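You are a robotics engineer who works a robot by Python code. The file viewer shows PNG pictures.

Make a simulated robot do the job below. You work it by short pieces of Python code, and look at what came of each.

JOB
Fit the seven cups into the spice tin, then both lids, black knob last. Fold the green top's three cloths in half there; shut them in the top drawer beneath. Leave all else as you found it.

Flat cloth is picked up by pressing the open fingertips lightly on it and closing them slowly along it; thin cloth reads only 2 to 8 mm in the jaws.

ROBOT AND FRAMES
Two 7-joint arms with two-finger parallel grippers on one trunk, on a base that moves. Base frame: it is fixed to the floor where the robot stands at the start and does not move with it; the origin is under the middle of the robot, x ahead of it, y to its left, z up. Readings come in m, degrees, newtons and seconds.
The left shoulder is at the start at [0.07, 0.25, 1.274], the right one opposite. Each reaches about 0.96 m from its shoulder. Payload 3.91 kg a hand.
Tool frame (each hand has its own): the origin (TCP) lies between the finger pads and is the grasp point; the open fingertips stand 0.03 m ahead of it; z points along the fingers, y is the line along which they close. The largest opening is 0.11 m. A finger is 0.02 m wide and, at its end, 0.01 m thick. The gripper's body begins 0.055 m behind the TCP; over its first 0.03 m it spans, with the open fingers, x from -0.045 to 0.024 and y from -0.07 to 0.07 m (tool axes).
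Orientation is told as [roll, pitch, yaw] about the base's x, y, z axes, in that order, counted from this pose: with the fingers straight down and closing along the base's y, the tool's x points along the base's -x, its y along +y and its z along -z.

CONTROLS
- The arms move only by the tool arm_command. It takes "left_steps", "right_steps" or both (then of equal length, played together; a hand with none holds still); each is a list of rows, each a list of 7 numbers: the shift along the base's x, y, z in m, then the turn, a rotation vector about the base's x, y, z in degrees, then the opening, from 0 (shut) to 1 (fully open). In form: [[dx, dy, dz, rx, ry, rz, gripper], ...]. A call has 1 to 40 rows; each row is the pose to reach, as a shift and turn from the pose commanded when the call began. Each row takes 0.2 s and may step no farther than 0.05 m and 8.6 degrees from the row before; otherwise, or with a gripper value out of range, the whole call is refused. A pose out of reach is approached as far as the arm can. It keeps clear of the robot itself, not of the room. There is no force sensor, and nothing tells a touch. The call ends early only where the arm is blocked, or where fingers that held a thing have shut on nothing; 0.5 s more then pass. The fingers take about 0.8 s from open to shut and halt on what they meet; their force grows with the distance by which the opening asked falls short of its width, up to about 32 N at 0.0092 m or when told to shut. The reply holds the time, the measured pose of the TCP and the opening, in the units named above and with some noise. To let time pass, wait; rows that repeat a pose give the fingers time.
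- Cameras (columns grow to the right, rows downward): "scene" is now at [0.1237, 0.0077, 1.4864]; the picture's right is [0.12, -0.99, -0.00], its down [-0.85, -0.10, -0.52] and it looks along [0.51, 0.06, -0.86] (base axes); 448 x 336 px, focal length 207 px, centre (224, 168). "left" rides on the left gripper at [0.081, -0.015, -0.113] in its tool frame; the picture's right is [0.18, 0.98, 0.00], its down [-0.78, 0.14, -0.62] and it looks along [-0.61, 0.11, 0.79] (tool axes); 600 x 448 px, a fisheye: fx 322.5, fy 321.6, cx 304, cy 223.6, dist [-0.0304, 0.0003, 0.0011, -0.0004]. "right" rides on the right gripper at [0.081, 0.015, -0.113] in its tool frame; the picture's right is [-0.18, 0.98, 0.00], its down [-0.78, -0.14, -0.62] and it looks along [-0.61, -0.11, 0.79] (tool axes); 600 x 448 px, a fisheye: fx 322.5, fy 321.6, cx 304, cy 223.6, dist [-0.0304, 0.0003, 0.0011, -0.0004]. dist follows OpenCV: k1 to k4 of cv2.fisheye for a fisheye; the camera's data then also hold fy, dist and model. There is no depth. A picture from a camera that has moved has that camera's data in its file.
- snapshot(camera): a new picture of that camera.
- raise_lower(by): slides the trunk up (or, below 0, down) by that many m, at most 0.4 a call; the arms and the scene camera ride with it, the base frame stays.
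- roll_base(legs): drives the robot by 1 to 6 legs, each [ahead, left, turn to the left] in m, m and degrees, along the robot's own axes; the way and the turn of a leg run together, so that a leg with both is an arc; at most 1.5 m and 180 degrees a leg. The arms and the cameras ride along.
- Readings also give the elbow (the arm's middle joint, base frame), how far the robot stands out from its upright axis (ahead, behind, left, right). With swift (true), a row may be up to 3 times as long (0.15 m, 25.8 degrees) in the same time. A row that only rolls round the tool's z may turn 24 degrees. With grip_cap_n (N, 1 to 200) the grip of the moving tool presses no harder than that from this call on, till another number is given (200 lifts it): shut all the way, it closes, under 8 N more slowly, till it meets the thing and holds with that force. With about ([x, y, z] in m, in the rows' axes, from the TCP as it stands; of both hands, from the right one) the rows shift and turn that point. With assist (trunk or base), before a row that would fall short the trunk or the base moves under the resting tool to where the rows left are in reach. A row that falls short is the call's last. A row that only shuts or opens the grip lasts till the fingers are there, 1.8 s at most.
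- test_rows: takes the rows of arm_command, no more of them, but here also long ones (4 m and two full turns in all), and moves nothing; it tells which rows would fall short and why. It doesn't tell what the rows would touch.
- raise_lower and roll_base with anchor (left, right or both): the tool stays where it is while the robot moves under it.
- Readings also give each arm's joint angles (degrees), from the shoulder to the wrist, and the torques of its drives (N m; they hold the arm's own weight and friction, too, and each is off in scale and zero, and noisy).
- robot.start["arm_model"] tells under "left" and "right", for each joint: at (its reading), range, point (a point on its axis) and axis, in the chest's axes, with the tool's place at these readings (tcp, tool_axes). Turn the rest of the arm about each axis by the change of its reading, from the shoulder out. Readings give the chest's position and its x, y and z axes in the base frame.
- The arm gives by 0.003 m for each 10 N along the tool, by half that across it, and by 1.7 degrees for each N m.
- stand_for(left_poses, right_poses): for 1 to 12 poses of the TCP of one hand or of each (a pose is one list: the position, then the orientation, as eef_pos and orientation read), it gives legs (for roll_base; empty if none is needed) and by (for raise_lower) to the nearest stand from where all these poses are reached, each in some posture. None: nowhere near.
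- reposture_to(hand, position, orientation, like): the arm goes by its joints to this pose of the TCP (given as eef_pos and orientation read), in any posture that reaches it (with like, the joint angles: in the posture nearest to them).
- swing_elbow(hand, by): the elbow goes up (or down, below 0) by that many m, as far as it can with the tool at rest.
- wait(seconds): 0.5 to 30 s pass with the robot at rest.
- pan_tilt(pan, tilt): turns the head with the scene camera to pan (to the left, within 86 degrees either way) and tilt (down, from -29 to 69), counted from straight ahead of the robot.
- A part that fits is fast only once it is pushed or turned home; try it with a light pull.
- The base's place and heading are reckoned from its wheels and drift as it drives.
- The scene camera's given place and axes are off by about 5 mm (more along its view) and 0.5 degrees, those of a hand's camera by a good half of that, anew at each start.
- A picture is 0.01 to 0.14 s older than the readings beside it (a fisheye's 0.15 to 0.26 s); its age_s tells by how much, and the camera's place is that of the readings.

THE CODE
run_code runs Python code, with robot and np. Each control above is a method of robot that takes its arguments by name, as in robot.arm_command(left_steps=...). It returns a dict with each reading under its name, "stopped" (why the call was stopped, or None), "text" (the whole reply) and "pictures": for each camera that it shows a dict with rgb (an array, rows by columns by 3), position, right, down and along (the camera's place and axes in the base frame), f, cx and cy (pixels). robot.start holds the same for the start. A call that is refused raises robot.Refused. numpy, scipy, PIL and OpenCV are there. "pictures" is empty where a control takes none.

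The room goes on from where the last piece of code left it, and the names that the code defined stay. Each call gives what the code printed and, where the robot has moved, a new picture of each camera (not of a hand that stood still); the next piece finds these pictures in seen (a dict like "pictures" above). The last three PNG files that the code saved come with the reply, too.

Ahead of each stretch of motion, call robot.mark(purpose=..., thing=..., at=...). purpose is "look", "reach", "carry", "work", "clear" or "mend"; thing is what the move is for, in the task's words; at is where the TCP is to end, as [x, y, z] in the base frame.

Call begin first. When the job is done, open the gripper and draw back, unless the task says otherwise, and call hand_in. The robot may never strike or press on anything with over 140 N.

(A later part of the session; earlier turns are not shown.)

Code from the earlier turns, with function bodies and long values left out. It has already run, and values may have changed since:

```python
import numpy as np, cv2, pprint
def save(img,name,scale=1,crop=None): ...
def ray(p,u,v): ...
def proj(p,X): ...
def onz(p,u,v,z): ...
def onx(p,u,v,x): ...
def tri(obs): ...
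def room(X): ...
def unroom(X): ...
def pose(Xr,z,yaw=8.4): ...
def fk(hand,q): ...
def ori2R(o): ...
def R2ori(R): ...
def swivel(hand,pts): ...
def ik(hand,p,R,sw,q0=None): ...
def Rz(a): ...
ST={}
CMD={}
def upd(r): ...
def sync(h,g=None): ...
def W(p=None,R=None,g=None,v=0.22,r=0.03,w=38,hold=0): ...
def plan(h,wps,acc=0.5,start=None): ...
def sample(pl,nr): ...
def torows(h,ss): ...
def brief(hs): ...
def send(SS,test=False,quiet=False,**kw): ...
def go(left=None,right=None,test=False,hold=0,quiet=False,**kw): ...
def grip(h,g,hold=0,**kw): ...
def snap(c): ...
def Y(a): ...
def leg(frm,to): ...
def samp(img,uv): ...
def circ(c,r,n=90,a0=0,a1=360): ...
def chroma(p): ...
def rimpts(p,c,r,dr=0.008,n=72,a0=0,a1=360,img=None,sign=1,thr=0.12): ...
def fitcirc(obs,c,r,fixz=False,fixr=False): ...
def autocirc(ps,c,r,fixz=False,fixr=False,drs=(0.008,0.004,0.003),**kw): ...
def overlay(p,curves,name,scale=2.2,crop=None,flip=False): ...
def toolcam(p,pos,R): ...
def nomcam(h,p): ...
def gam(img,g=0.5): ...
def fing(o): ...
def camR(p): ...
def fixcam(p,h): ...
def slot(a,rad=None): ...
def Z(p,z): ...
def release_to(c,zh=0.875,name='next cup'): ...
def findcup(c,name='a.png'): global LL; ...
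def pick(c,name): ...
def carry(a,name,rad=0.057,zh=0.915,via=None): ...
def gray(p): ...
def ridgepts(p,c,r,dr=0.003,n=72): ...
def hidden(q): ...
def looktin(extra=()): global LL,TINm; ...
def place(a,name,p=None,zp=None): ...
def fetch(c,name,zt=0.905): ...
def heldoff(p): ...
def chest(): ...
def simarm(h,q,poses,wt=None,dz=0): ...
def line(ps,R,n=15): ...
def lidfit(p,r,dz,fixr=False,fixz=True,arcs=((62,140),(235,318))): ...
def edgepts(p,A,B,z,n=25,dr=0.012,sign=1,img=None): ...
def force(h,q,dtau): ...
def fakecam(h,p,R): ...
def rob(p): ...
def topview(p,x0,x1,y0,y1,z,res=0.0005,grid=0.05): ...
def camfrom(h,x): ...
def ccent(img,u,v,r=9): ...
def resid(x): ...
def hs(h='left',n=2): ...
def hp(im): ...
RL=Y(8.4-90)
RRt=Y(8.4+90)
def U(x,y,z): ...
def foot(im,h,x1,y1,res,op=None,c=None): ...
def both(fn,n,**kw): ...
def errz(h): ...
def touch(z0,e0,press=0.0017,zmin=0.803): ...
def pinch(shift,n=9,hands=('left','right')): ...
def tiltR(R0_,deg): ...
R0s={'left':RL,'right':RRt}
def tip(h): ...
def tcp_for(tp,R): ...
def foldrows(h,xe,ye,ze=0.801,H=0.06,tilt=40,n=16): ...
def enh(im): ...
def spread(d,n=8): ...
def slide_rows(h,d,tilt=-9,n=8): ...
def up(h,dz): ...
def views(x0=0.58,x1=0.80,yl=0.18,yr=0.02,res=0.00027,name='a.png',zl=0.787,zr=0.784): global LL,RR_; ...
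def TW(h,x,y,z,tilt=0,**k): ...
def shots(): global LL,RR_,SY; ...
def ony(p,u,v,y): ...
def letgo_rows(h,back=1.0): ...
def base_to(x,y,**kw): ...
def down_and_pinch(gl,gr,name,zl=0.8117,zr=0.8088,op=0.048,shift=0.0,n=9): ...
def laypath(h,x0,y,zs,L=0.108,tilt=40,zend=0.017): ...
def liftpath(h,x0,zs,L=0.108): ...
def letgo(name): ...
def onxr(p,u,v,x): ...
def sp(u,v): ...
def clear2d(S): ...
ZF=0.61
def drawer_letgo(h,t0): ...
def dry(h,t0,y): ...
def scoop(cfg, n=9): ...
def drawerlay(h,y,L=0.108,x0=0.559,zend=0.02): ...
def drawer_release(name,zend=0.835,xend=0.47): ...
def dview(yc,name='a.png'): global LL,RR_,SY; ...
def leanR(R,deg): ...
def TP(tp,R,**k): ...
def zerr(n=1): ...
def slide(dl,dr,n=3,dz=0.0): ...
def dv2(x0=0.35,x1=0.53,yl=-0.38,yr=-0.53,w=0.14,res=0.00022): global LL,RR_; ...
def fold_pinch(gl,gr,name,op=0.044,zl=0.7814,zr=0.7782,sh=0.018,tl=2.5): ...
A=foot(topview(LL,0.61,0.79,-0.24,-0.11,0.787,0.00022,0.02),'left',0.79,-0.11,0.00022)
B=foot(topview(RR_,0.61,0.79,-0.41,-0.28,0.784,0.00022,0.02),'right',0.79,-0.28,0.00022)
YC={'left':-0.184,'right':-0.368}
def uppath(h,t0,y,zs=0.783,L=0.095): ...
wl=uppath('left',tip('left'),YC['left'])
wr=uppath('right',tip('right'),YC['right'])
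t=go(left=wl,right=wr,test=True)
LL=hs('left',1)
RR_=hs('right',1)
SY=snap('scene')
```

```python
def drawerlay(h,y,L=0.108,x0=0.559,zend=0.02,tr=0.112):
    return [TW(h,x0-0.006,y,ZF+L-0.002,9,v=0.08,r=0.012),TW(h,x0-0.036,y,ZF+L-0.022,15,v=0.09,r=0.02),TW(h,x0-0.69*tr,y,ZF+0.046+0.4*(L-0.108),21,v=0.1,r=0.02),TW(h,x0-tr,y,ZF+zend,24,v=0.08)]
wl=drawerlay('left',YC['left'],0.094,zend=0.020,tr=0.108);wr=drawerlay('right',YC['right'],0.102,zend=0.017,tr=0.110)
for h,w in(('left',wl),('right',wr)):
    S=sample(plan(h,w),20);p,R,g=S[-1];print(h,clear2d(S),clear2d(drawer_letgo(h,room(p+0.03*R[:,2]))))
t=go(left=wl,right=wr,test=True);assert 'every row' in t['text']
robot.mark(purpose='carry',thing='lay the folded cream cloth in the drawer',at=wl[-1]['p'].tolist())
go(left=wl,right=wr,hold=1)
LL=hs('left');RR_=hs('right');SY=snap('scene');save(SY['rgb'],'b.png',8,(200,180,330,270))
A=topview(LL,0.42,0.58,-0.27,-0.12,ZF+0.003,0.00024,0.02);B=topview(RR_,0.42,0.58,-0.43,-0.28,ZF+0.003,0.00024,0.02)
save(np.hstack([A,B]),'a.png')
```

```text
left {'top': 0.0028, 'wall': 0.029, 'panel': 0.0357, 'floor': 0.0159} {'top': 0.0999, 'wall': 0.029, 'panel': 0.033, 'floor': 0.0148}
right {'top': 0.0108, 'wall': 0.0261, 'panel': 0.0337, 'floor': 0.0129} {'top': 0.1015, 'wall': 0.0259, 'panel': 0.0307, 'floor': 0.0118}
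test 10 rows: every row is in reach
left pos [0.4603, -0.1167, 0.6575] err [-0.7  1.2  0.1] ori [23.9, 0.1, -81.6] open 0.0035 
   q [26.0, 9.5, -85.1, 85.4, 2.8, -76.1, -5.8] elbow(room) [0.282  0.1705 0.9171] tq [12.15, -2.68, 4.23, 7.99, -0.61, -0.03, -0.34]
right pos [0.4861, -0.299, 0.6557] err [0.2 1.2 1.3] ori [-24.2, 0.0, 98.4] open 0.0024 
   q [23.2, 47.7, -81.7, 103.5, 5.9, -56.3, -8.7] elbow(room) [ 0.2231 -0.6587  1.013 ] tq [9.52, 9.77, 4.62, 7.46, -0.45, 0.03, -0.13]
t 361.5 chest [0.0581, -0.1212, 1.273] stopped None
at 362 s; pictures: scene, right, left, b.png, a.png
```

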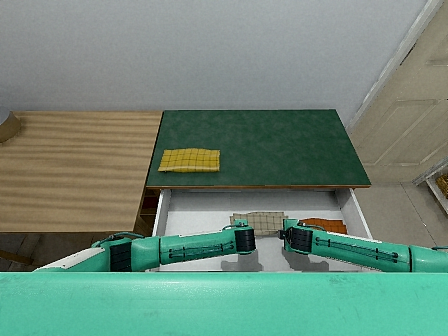

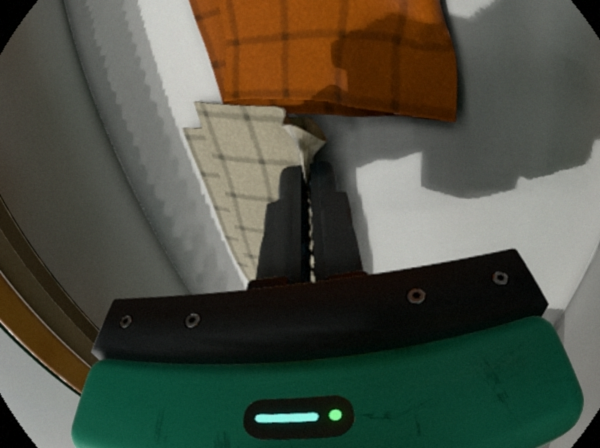

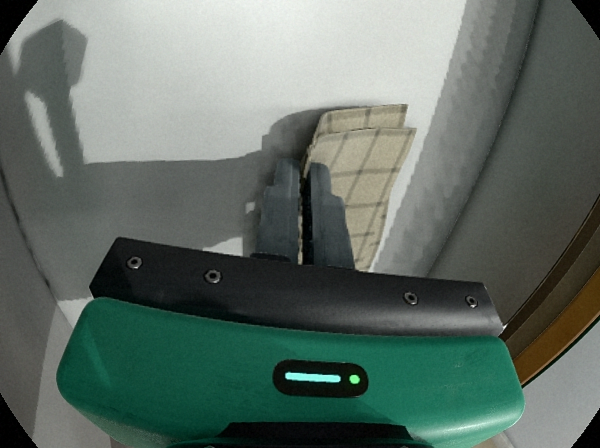

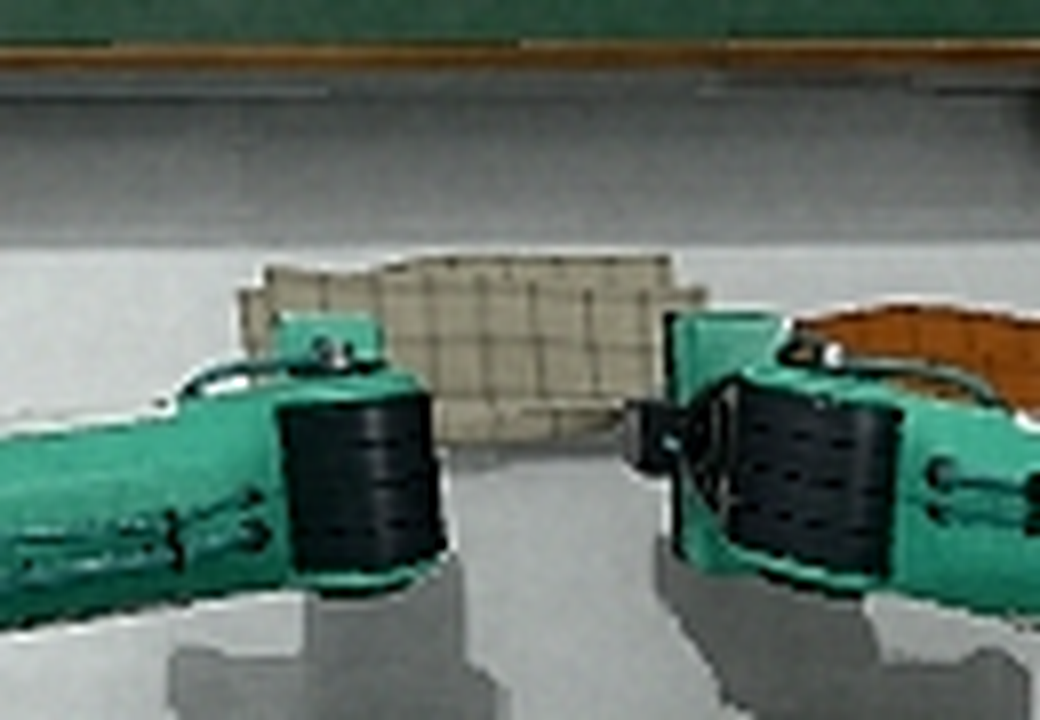

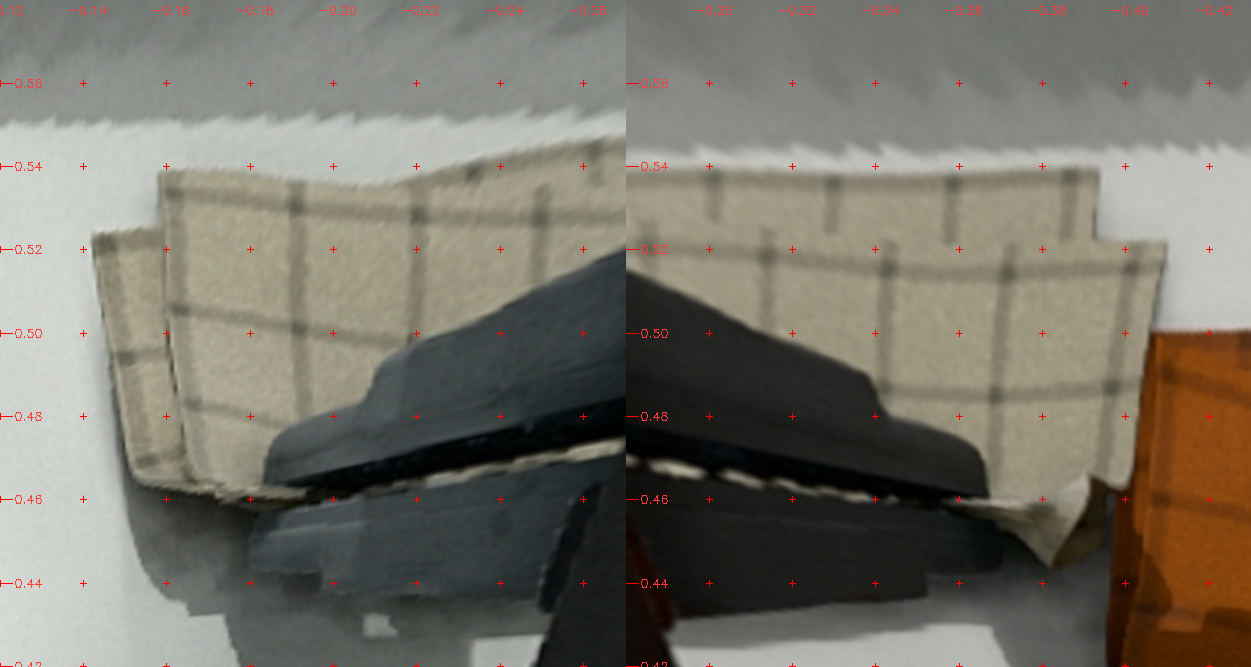

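```python
def drawer_letgo(h,t0,k=1.0):
    st=[(-0.003,0.0,23,0.0),(-0.006,0.001,22,0.012),(-0.011,0.002,20,0.022),(-0.020,0.003,17,0.026),(-0.030,0.005,13,0.026),(-0.039,0.013,9,0.028),(-0.043,0.033,6,0.031),(-0.041,0.062,5,0.034),(-0.03,0.095,5,0.036)]
    out=[]
    for dx,dz,tl,g in st:
        R=tiltR(R0s[h],tl);out.append((tcp_for(np.array(t0)+[dx*k,0,dz],R),R,g))
    return out
print({h:clear2d(drawer_letgo(h,tip(h))) for h in CMD})
drawer_release('folded cream cloth',zend=0.835,xend=0.48)
LL=hs('left',3);RR_=hs('right',3)
A=topview(LL,0.38,0.58,-0.43,-0.12,ZF+0.003,0.00044,0.02);B=topview(RR_,0.38,0.58,-0.43,-0.12,ZF+0.003,0.00044,0.02)
save(np.hstack([A,B]),'a.png')
```

```text
{'left': {'top': 0.1034, 'wall': 0.0277, 'panel': 0.0311, 'floor': 0.0148}, 'right': {'top': 0.1054, 'wall': 0.0251, 'panel': 0.0287, 'floor': 0.0118}}
test 14 rows: every row is in reach
left pos [0.4996, -0.1108, 0.8649] err [-0.6  1.3 -0.1] ori [3.2, -0.2, -81.8] open 0.0433 
   q [38.8, 8.4, -68.3, 101.7, 37.2, -105.1, -15.7] elbow(room) [0.3606 0.164  0.968 ] tq [17.56, -2.77, 6.01, 6.81, -0.14, 0.22, -0.13]
right pos [0.5275, -0.2938, 0.8662] err [0.4 0.4 1.2] ori [-3.0, 0.0, 98.5] open 0.043 
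   q [46.6, 54.4, -75.2, 120.4, 55.3, -82.8, -25.2] elbow(room) [ 0.2923 -0.69    1.107 ] tq [13.71, 7.61, 7.28, 5.45, -0.1, 0.04, -0.23]
t 364.7 chest [0.0589, -0.1213, 1.2733] stopped None
at 365 s; pictures: scene, right, left, a.png
```

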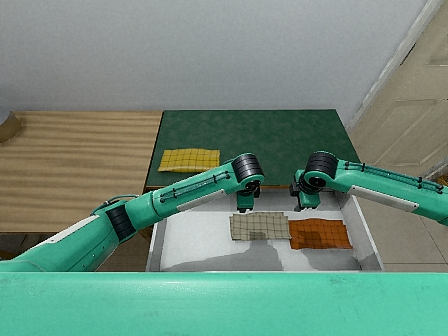

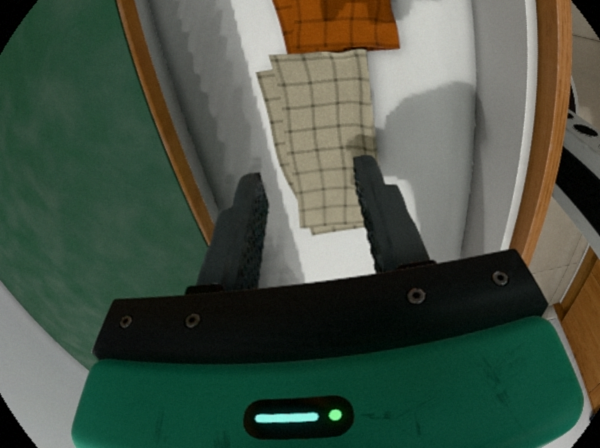

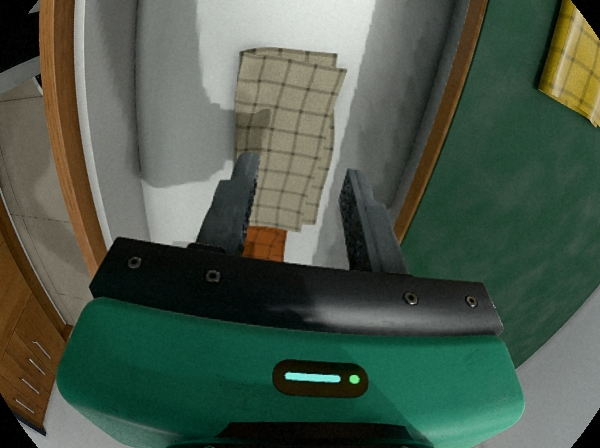

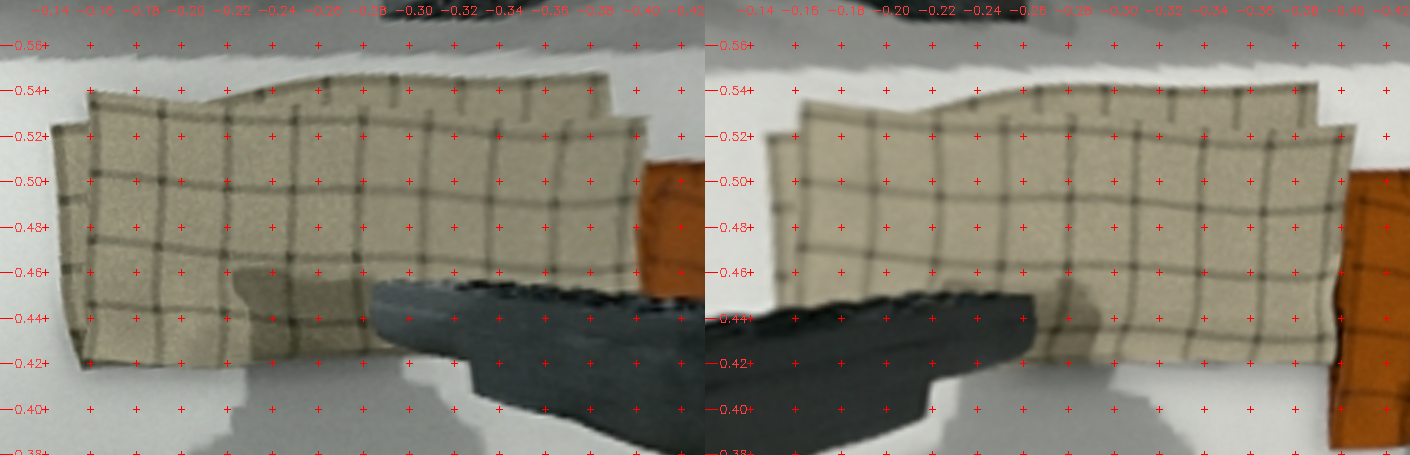

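```python
wl=[TP([0.54,-0.07,0.856],tiltR(RL,3),v=0.24,r=0.05),TP([0.655,0.112,0.846],tiltR(RL,2.5),g=0.044,v=0.22)]
wr=[TP([0.54,-0.254,0.856],tiltR(RRt,3),v=0.24,r=0.05),TP([0.657,-0.070,0.844],tiltR(RRt,2.5),g=0.044,v=0.22)]
t=go(left=wl,right=wr,test=True);assert 'every row' in t['text']
robot.mark(purpose='reach',thing='folded yellow cloth',at=wl[-1]['p'].tolist())
go(left=wl,right=wr,hold=1)
LL=hs('left',3);RR_=hs('right',3)
A=foot(topview(LL,0.60,0.80,0.02,0.17,0.787,0.00024,0.02),'left',0.80,0.17,0.00024)
B=foot(topview(RR_,0.60,0.80,-0.13,0.02,0.784,0.00024,0.02),'right',0.80,0.02,0.00024)
save(np.hstack([A,B]),'a.png')
save(np.hstack([LL['rgb'][60:260,230:480],RR_['rgb'][60:260,120:370]]),'b.png',2.8)
```

```text
test 10 rows: every row is in reach
left pos [0.6297, 0.2075, 0.8753] err [-0.6  1.2 -0.7] ori [2.6, -0.4, -81.8] open 0.0433 
   q [45.1, 35.6, -53.6, 90.1, 53.2, -92.8, -49.3] elbow(room) [0.3499 0.3434 1.0459] tq [21.23, 7.35, 7.57, 5.0, -0.18, 0.23, -0.29]
right pos [0.6594, 0.0273, 0.8748] err [0.5 0.8 0.8] ori [-2.4, 0.1, 98.5] open 0.043 
   q [60.2, 4.8, -75.9, 70.7, 56.0, -88.6, -27.6] elbow(room) [ 0.457  -0.3897  1.079 ] tq [23.58, -2.67, 7.29, 6.34, 0.0, 0.01, -0.23]
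t 367.9 chest [0.0602, -0.1182, 1.2736] stopped None
at 368 s; pictures: scene, right, left, a.png, b.png
```

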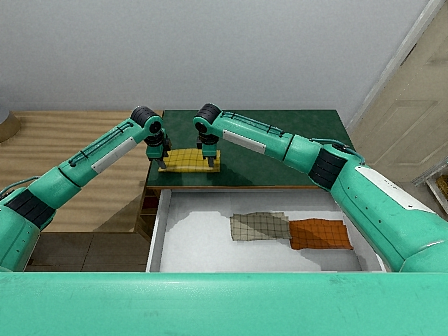

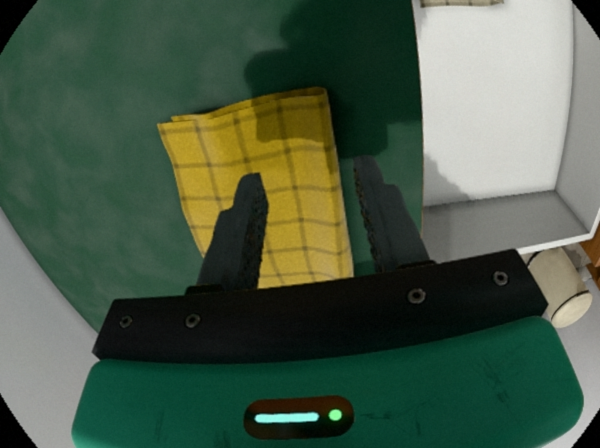

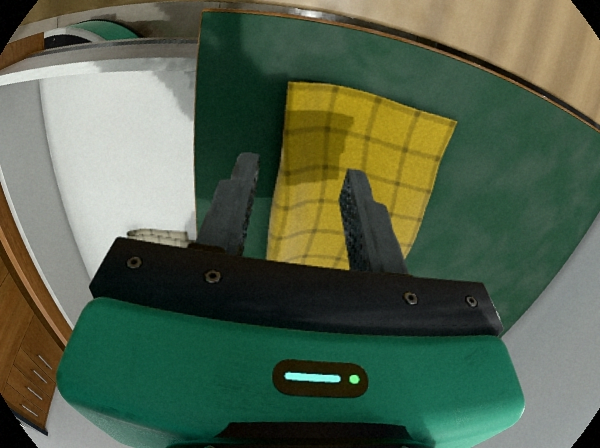

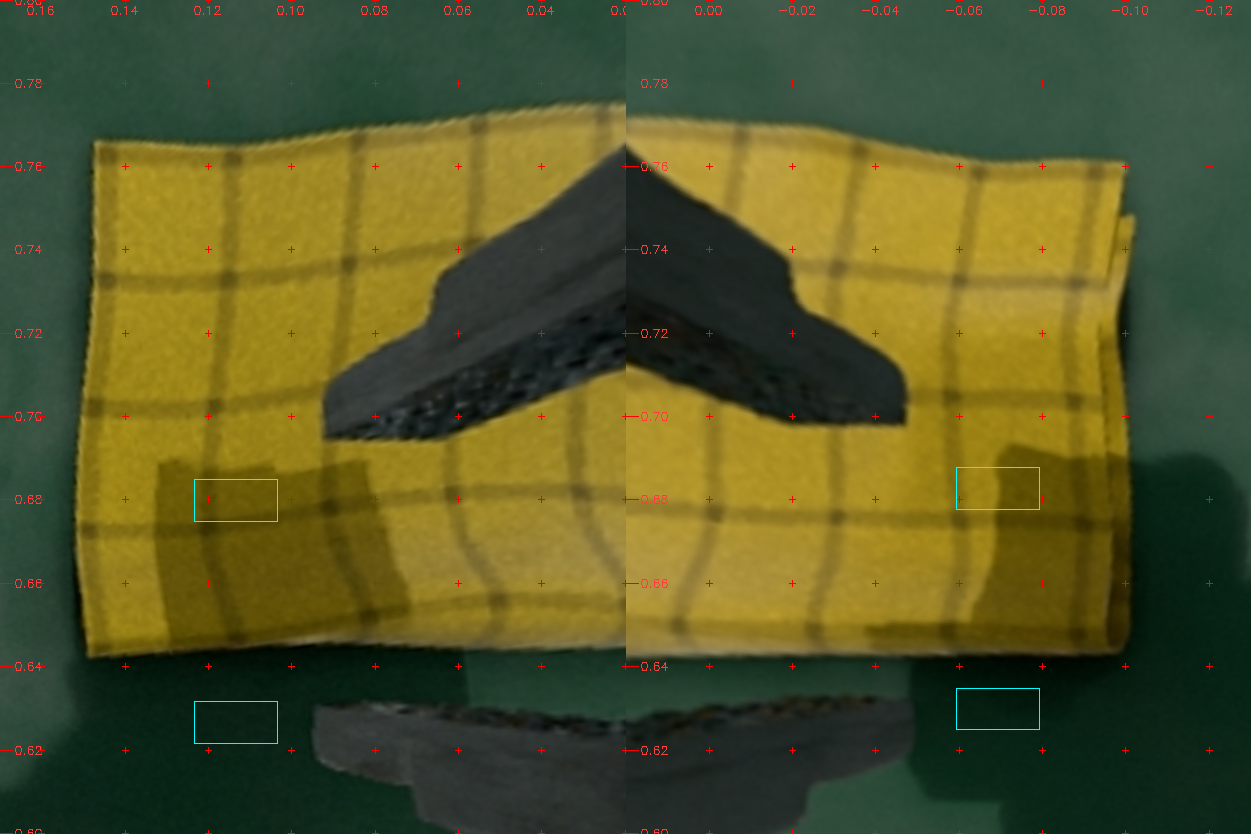

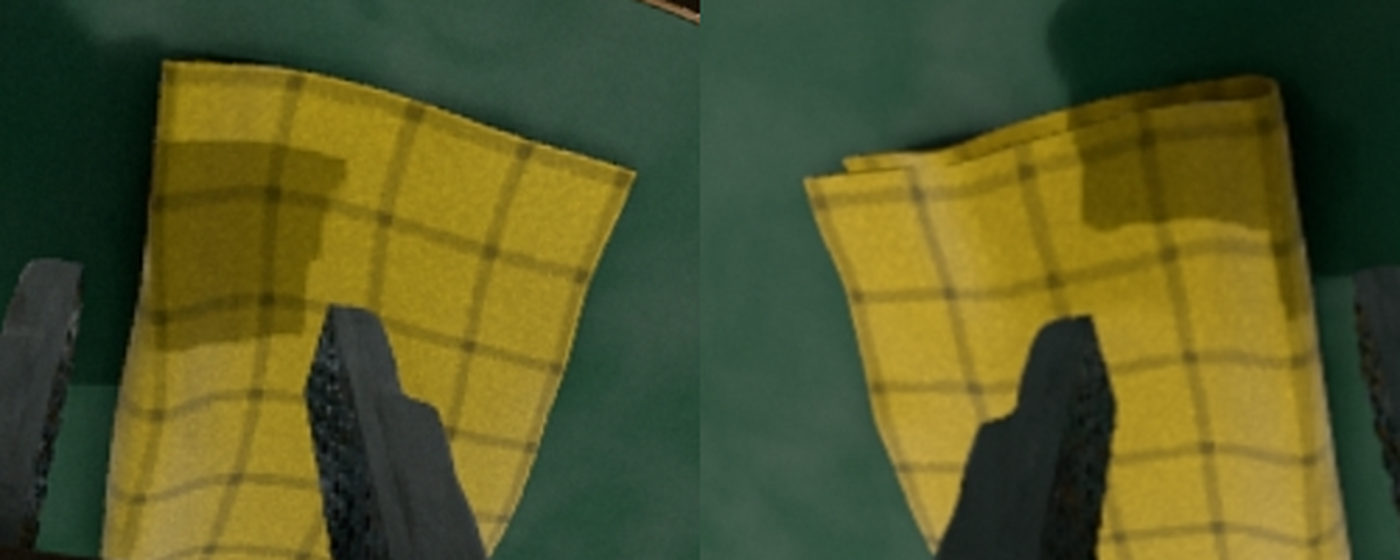

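```python
print('left wall inner top',[room(onz(LL,u,v,0.723)).round(3) for u,v in[(100,71),(180,70)]],'floor junction',[ony(RR_,u,v,0.125).round(3) for u,v in[(555,190),(440,203)]])
print('table edge',[room(onz(LL,u,v,0.78)).round(3) for u,v in[(300,9),(450,45)]])
fold_pinch((0.658,0.114),(0.657,-0.066),'folded yellow cloth',zl=0.7812,zr=0.7784,sh=0.021)
LL=hs('left',3);RR_=hs('right',3)
A=foot(topview(LL,0.62,0.80,0.04,0.17,0.787,0.00022,0.02),'left',0.80,0.17,0.00022)
B=foot(topview(RR_,0.62,0.80,-0.13,0.0,0.784,0.00022,0.02),'right',0.80,0.0,0.00022)
save(np.hstack([A,B]),'a.png')
```

```text
left wall inner top [array([0.472, 0.136, 0.723]), array([0.552, 0.136, 0.723])] floor junction [array([0.286, 0.125, 0.616]), array([0.505, 0.125, 0.615])]
table edge [array([0.642, 0.197, 0.78 ]), array([0.744, 0.2  , 0.78 ])]
press {'left': np.float64(3.5), 'right': np.float64(2.9)} 0.8147 0.8113
left pos [0.6507, 0.2106, 0.8151] err [-2.3 -1.1  3.9] ori [4.1, -0.2, -81.9] open 0.01 
   q [43.6, 31.8, -55.4, 80.1, 49.4, -84.8, -53.5] elbow(room) [0.3534 0.3207 1.029 ] tq [20.02, 7.21, 6.34, 2.76, -1.15, 1.27, -0.3]
right pos [0.675, 0.0356, 0.8124] err [-3.3  2.2  4.6] ori [-3.8, -0.1, 98.3] open 0.0086 
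   q [57.2, 0.8, -77.3, 59.2, 52.7, -80.6, -32.4] elbow(room) [ 0.4457 -0.3619  1.061 ] tq [22.43, -0.51, 5.09, 3.31, -1.12, 0.59, -0.18]
t 371.4 chest [0.0563, -0.1191, 1.2737] stopped None
0.01 0.0086 [0.679  0.114  0.7812] [ 0.678  -0.066   0.7778]
at 371 s; pictures: scene, right, left, a.png
```

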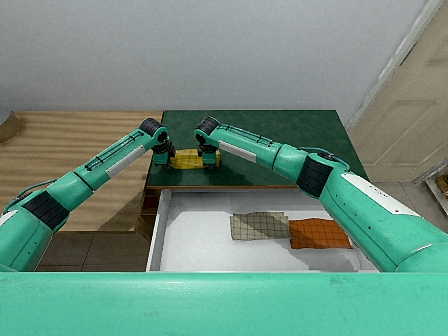

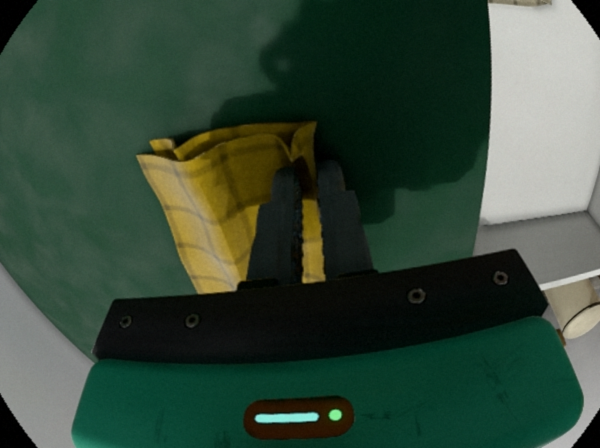

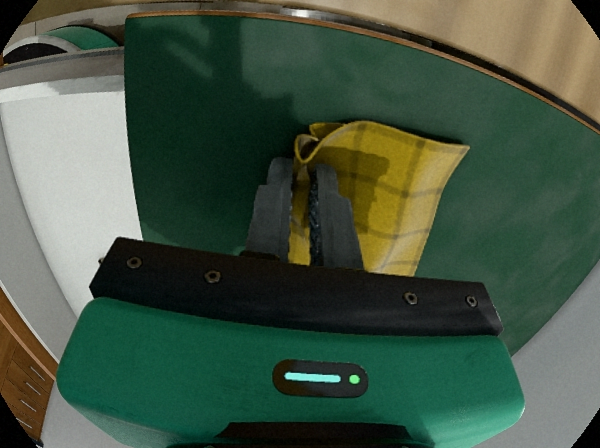

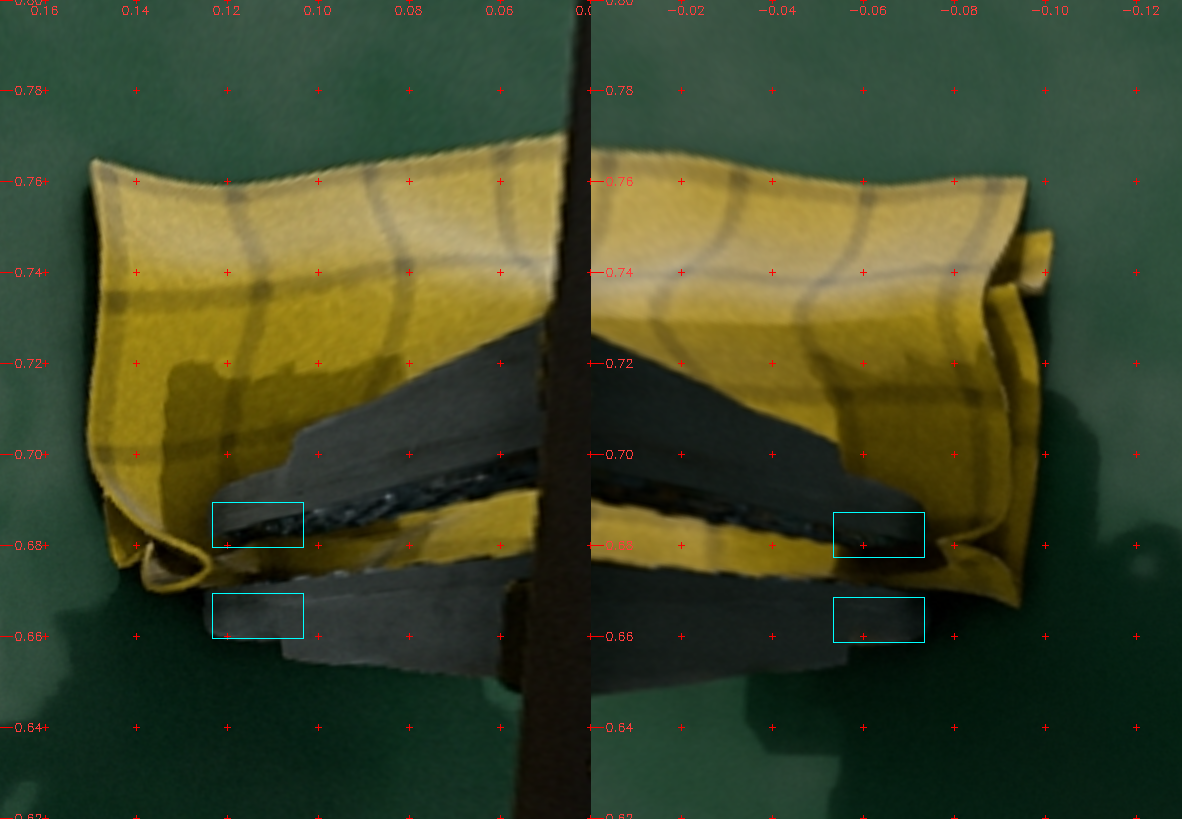

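```python
YY={'left':0.070,'right':-0.110}
def uppath(h,t0,y,zs=0.783,L=0.1,x0=0.549):
    return [TW(h,t0[0]-0.004,t0[1],zs+0.055,3,v=0.09,r=0.03),TW(h,t0[0]-0.045,t0[1]+0.25*(y-t0[1]),zs+L+0.02,3,v=0.11,r=0.025),TW(h,x0+0.008,y,zs+L+0.014,5,v=0.11,r=0.025),TW(h,x0,y,ZF+L+0.028,8,v=0.13)]
wl=uppath('left',tip('left'),YY['left']);wr=uppath('right',tip('right'),YY['right'])
for h,w in(('left',wl),('right',wr)): print(h,clear2d(sample(plan(h,w),30)[4:]))
t=go(left=wl,right=wr,test=True);assert 'every row' in t['text']
robot.mark(purpose='carry',thing='folded yellow cloth into the drawer',at=wl[-1]['p'].tolist())
go(left=wl,right=wr,hold=1)
LL=hs('left',1);LL=hs('left',1);RR_=hs('right',1);SY=snap('scene');save(SY['rgb'],'b.png',8,(130,160,260,260))
save(np.hstack([gam(LL['rgb'][50:220,240:380],0.7),gam(RR_['rgb'][50:220,240:380],0.7)]),'a.png',5)
```

```text
left {'top': 0.0228, 'wall': 0.1948, 'panel': 0.1914, 'floor': 0.1266}
right {'top': 0.0228, 'wall': 0.1948, 'panel': 0.1914, 'floor': 0.1266}
test 17 rows: every row is in reach
left pos [0.5286, 0.1496, 0.7674] err [-0.2  0.8 -0.3] ori [7.8, -0.3, -81.7] open 0.0088 
   q [30.7, 37.7, -60.4, 101.2, 38.6, -81.0, -36.8] elbow(room) [0.2808 0.3548 0.997 ] tq [15.82, 6.61, 6.5, 6.32, -0.44, 0.21, -0.33]
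right pos [0.5548, -0.0284, 0.768] err [-0.2  0.8  0.3] ori [-8.1, 0.2, 98.5] open 0.0023 
   q [47.7, 14.6, -83.9, 88.3, 41.2, -81.7, -15.1] elbow(room) [ 0.3995 -0.4572  1.012 ] tq [18.85, -2.03, 6.66, 6.47, -0.24, -0.18, -0.12]
t 375.4 chest [0.0589, -0.1187, 1.2733] stopped None
at 376 s; pictures: scene, right, left, b.png, a.png
```

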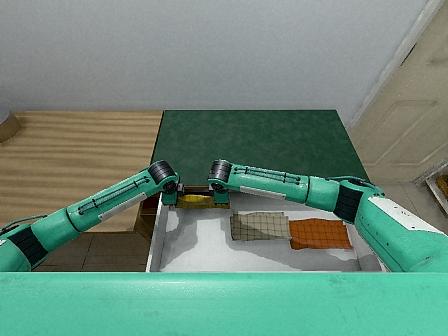

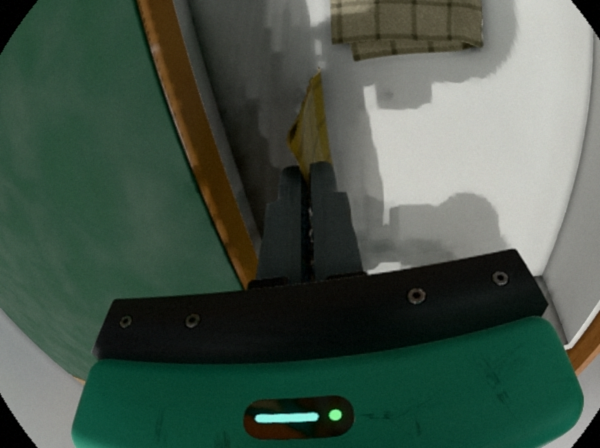

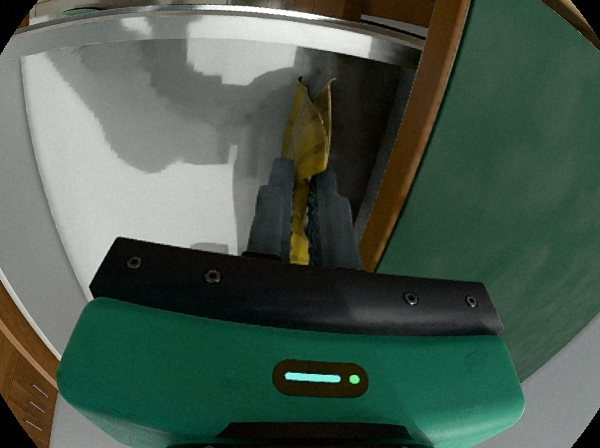

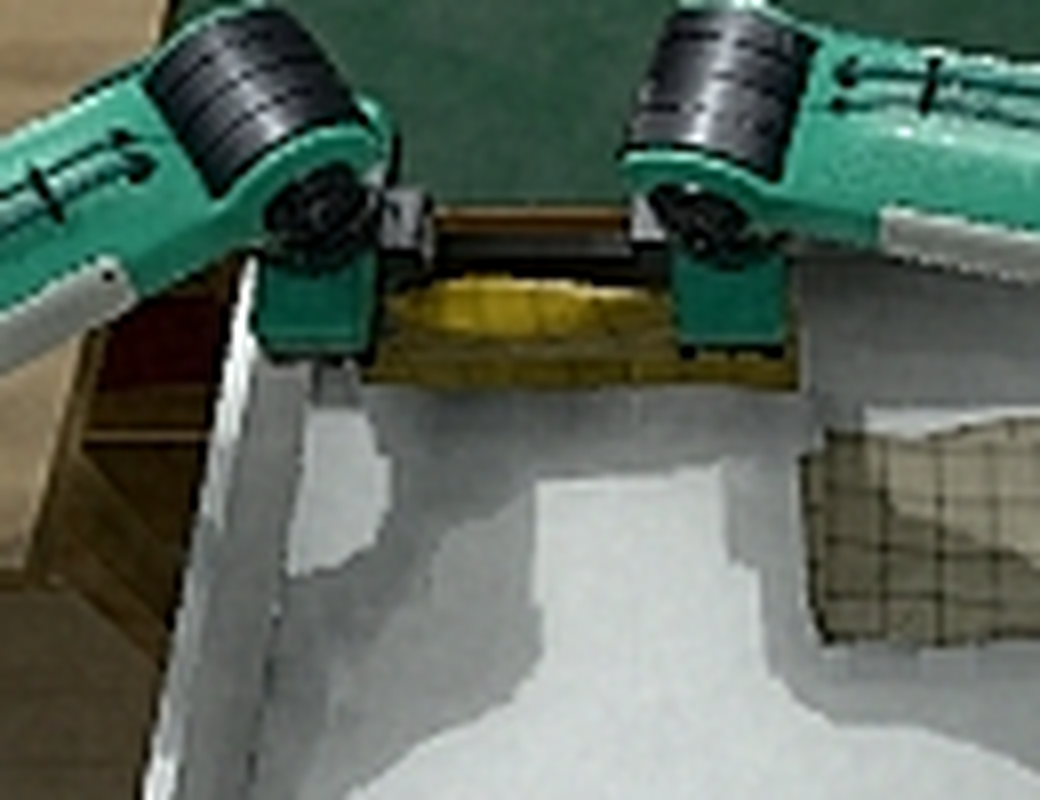

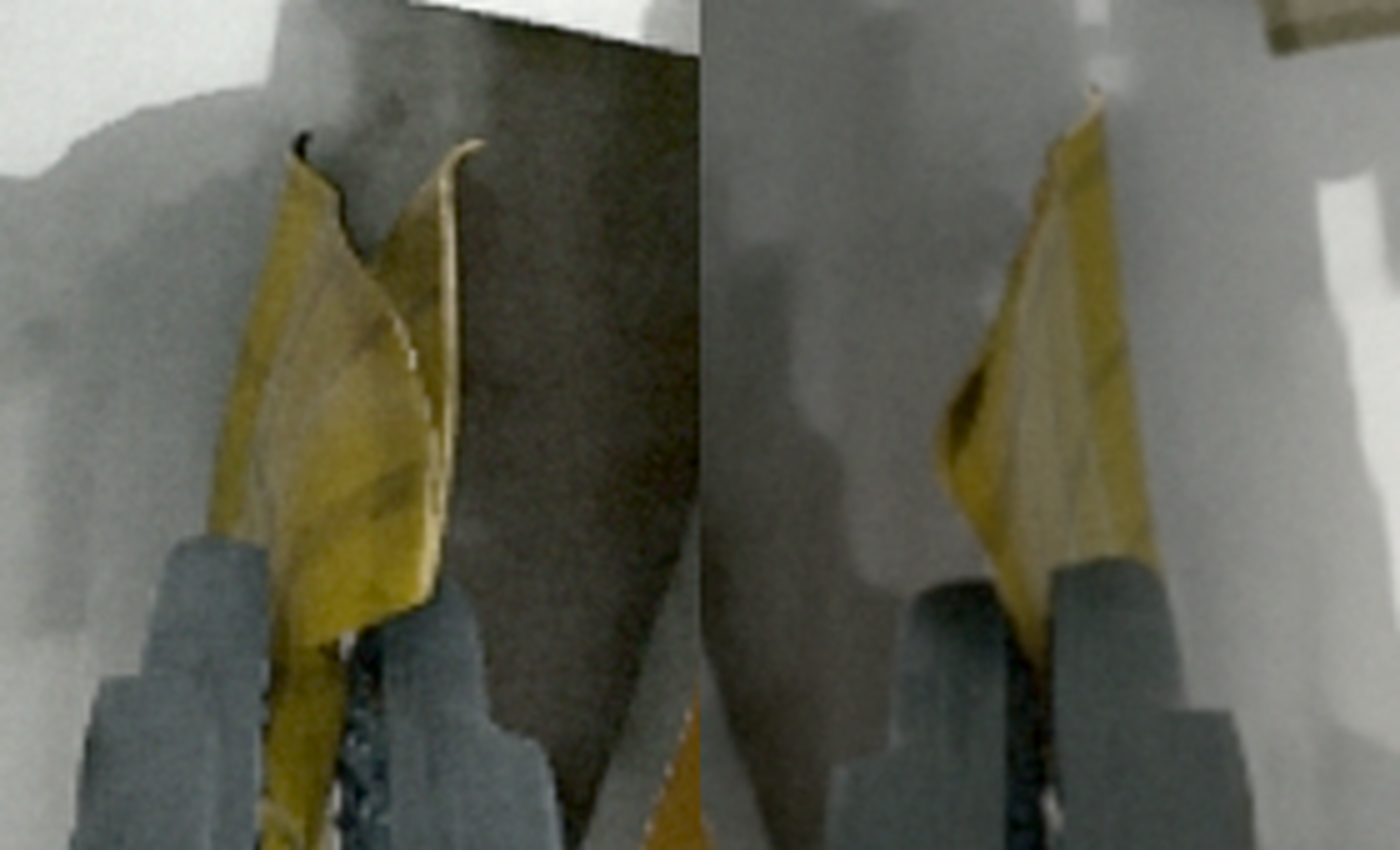

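```python
wl=drawerlay('left',YY['left'],0.099,x0=0.549,zend=0.021,tr=0.107);wr=drawerlay('right',YY['right'],0.102,x0=0.549,zend=0.017,tr=0.107)
for h,w in(('left',wl),('right',wr)):
    S=sample(plan(h,w),20);p,R,g=S[-1];c1,c2=clear2d(S),clear2d(drawer_letgo(h,room(p+0.03*R[:,2])));print(h,c1,c2);assert min(c1.values())>0.01
t=go(left=wl,right=wr,test=True);assert 'every row' in t['text']
robot.mark(purpose='carry',thing='lay the folded yellow cloth in the drawer',at=wl[-1]['p'].tolist())
go(left=wl,right=wr,hold=1)
LL=hs('left');RR_=hs('right');SY=snap('scene');save(SY['rgb'],'b.png',8,(130,180,260,270))
A=topview(LL,0.41,0.57,-0.02,0.13,ZF+0.003,0.00024,0.02);B=topview(RR_,0.41,0.57,-0.18,-0.03,ZF+0.003,0.00024,0.02)
save(np.hstack([A,B]),'a.png')
```

```text
left {'top': 0.011, 'wall': 0.0212, 'panel': 0.0267, 'floor': 0.0169} {'top': 0.1124, 'wall': 0.0193, 'panel': 0.0225, 'floor': 0.0158}
right {'top': 0.0137, 'wall': 0.0196, 'panel': 0.0267, 'floor': 0.0129} {'top': 0.1118, 'wall': 0.0183, 'panel': 0.0217, 'floor': 0.0118}
test 10 rows: every row is in reach
left pos [0.4147, 0.1326, 0.6578] err [-0.3  0.6 -0.6] ori [24.0, -0.3, -81.6] open 0.009 
   q [10.9, 40.4, -66.0, 104.0, 3.2, -61.6, -19.7] elbow(room) [0.1727 0.3687 0.9639] tq [8.43, 8.78, 3.9, 7.59, -0.52, 0.16, -0.41]
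right pos [0.4408, -0.0453, 0.6553] err [-0.5  0.7  0.9] ori [-23.9, 0.1, 98.4] open 0.0024 
   q [33.8, 15.0, -96.5, 90.4, 8.3, -74.8, 4.3] elbow(room) [ 0.3241 -0.4601  0.947 ] tq [12.89, -1.89, 4.89, 8.33, -0.46, -0.08, -0.15]
t 378.5 chest [0.0579, -0.1189, 1.2727] stopped None
at 379 s; pictures: scene, right, left, b.png, a.png
```

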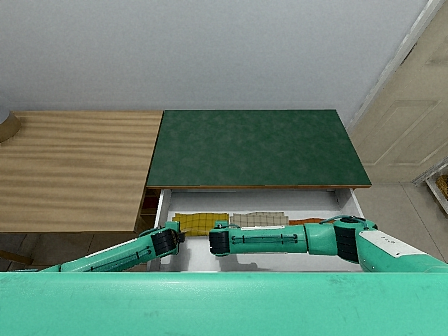

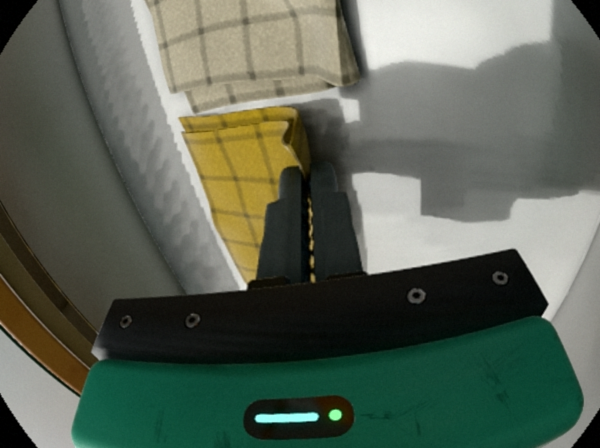

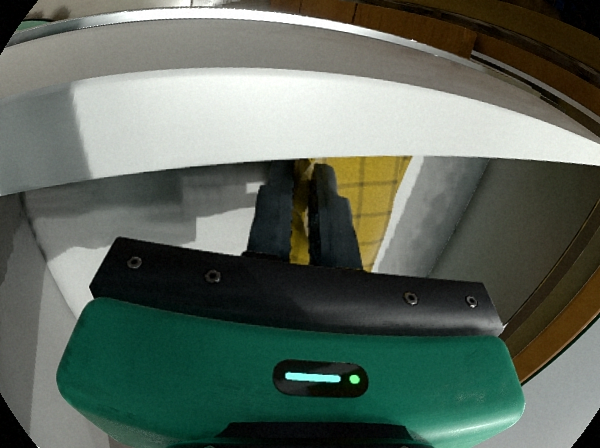

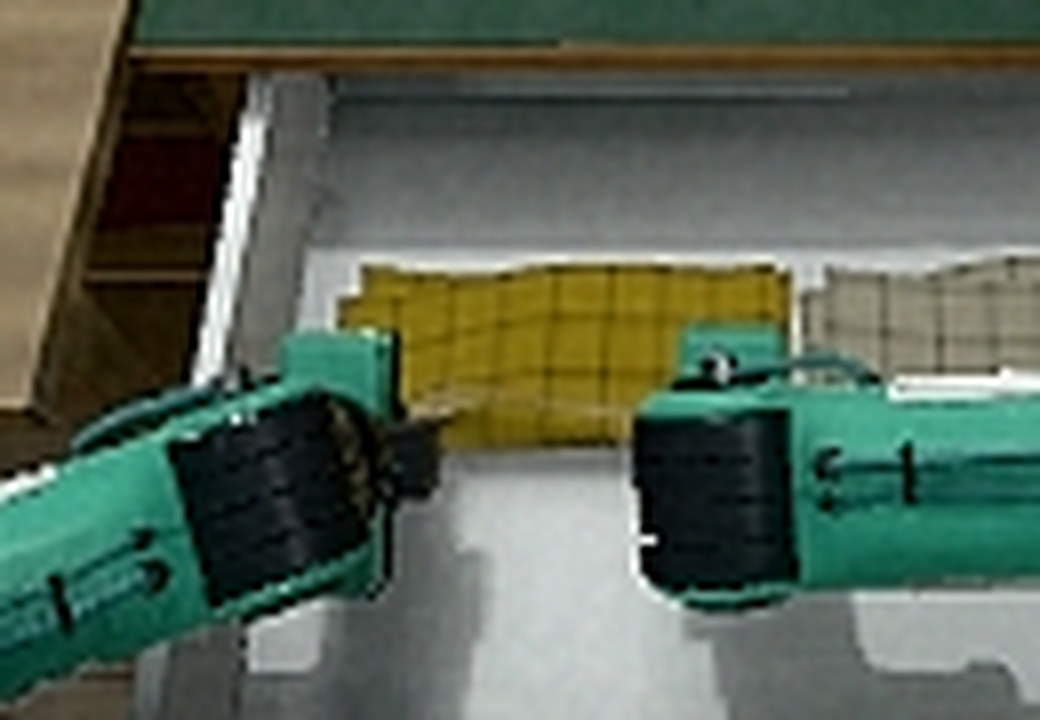

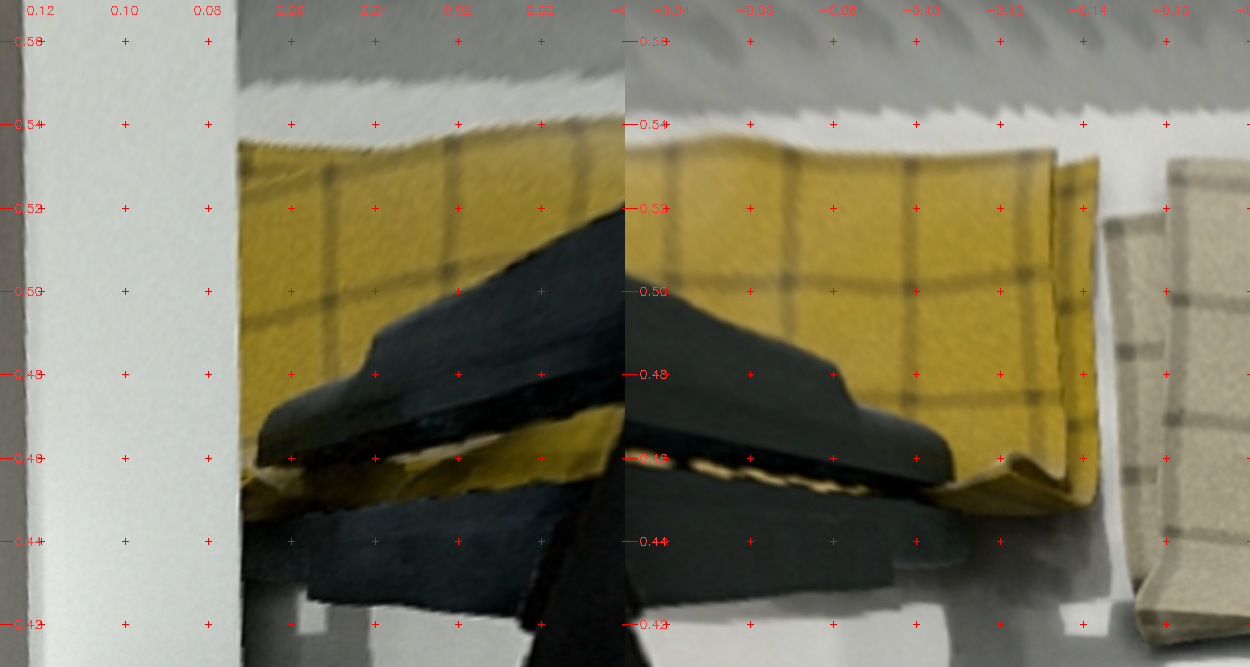

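```python
drawer_release('folded yellow cloth',zend=0.83,xend=0.44)
LL=hs('left',3);RR_=hs('right',3)
A=topview(LL,0.37,0.57,-0.17,0.14,ZF+0.003,0.00044,0.02);B=topview(RR_,0.37,0.57,-0.17,0.14,ZF+0.003,0.00044,0.02)
save(np.hstack([A,B]),'a.png')
save(np.hstack([gam(LL['rgb'][20:260,200:400],0.8),gam(RR_['rgb'][20:260,200:400],0.8)]),'b.png',3.4)
```

```text
test 14 rows: every row is in reach
left pos [0.4233, 0.1339, 0.8605] err [-0.2  0.6  0.5] ori [3.1, -0.2, -81.6] open 0.043 
   q [27.3, 45.0, -57.0, 125.0, 44.3, -96.0, -26.5] elbow(room) [0.2492 0.3947 1.0159] tq [12.02, 8.88, 5.26, 6.17, -0.32, 0.33, -0.2]
right pos [0.4502, -0.0443, 0.861] err [0.4 0.5 1. ] ori [-2.9, -0.1, 98.5] open 0.0448 
   q [46.9, 17.5, -81.3, 110.9, 46.4, -98.2, -3.3] elbow(room) [ 0.3924 -0.4776  1.0109] tq [16.51, -2.15, 6.51, 6.79, -0.14, 0.01, -0.16]
t 381.7 chest [0.0584, -0.1188, 1.2727] stopped None
at 382 s; pictures: scene, right, left, a.png, b.png
```

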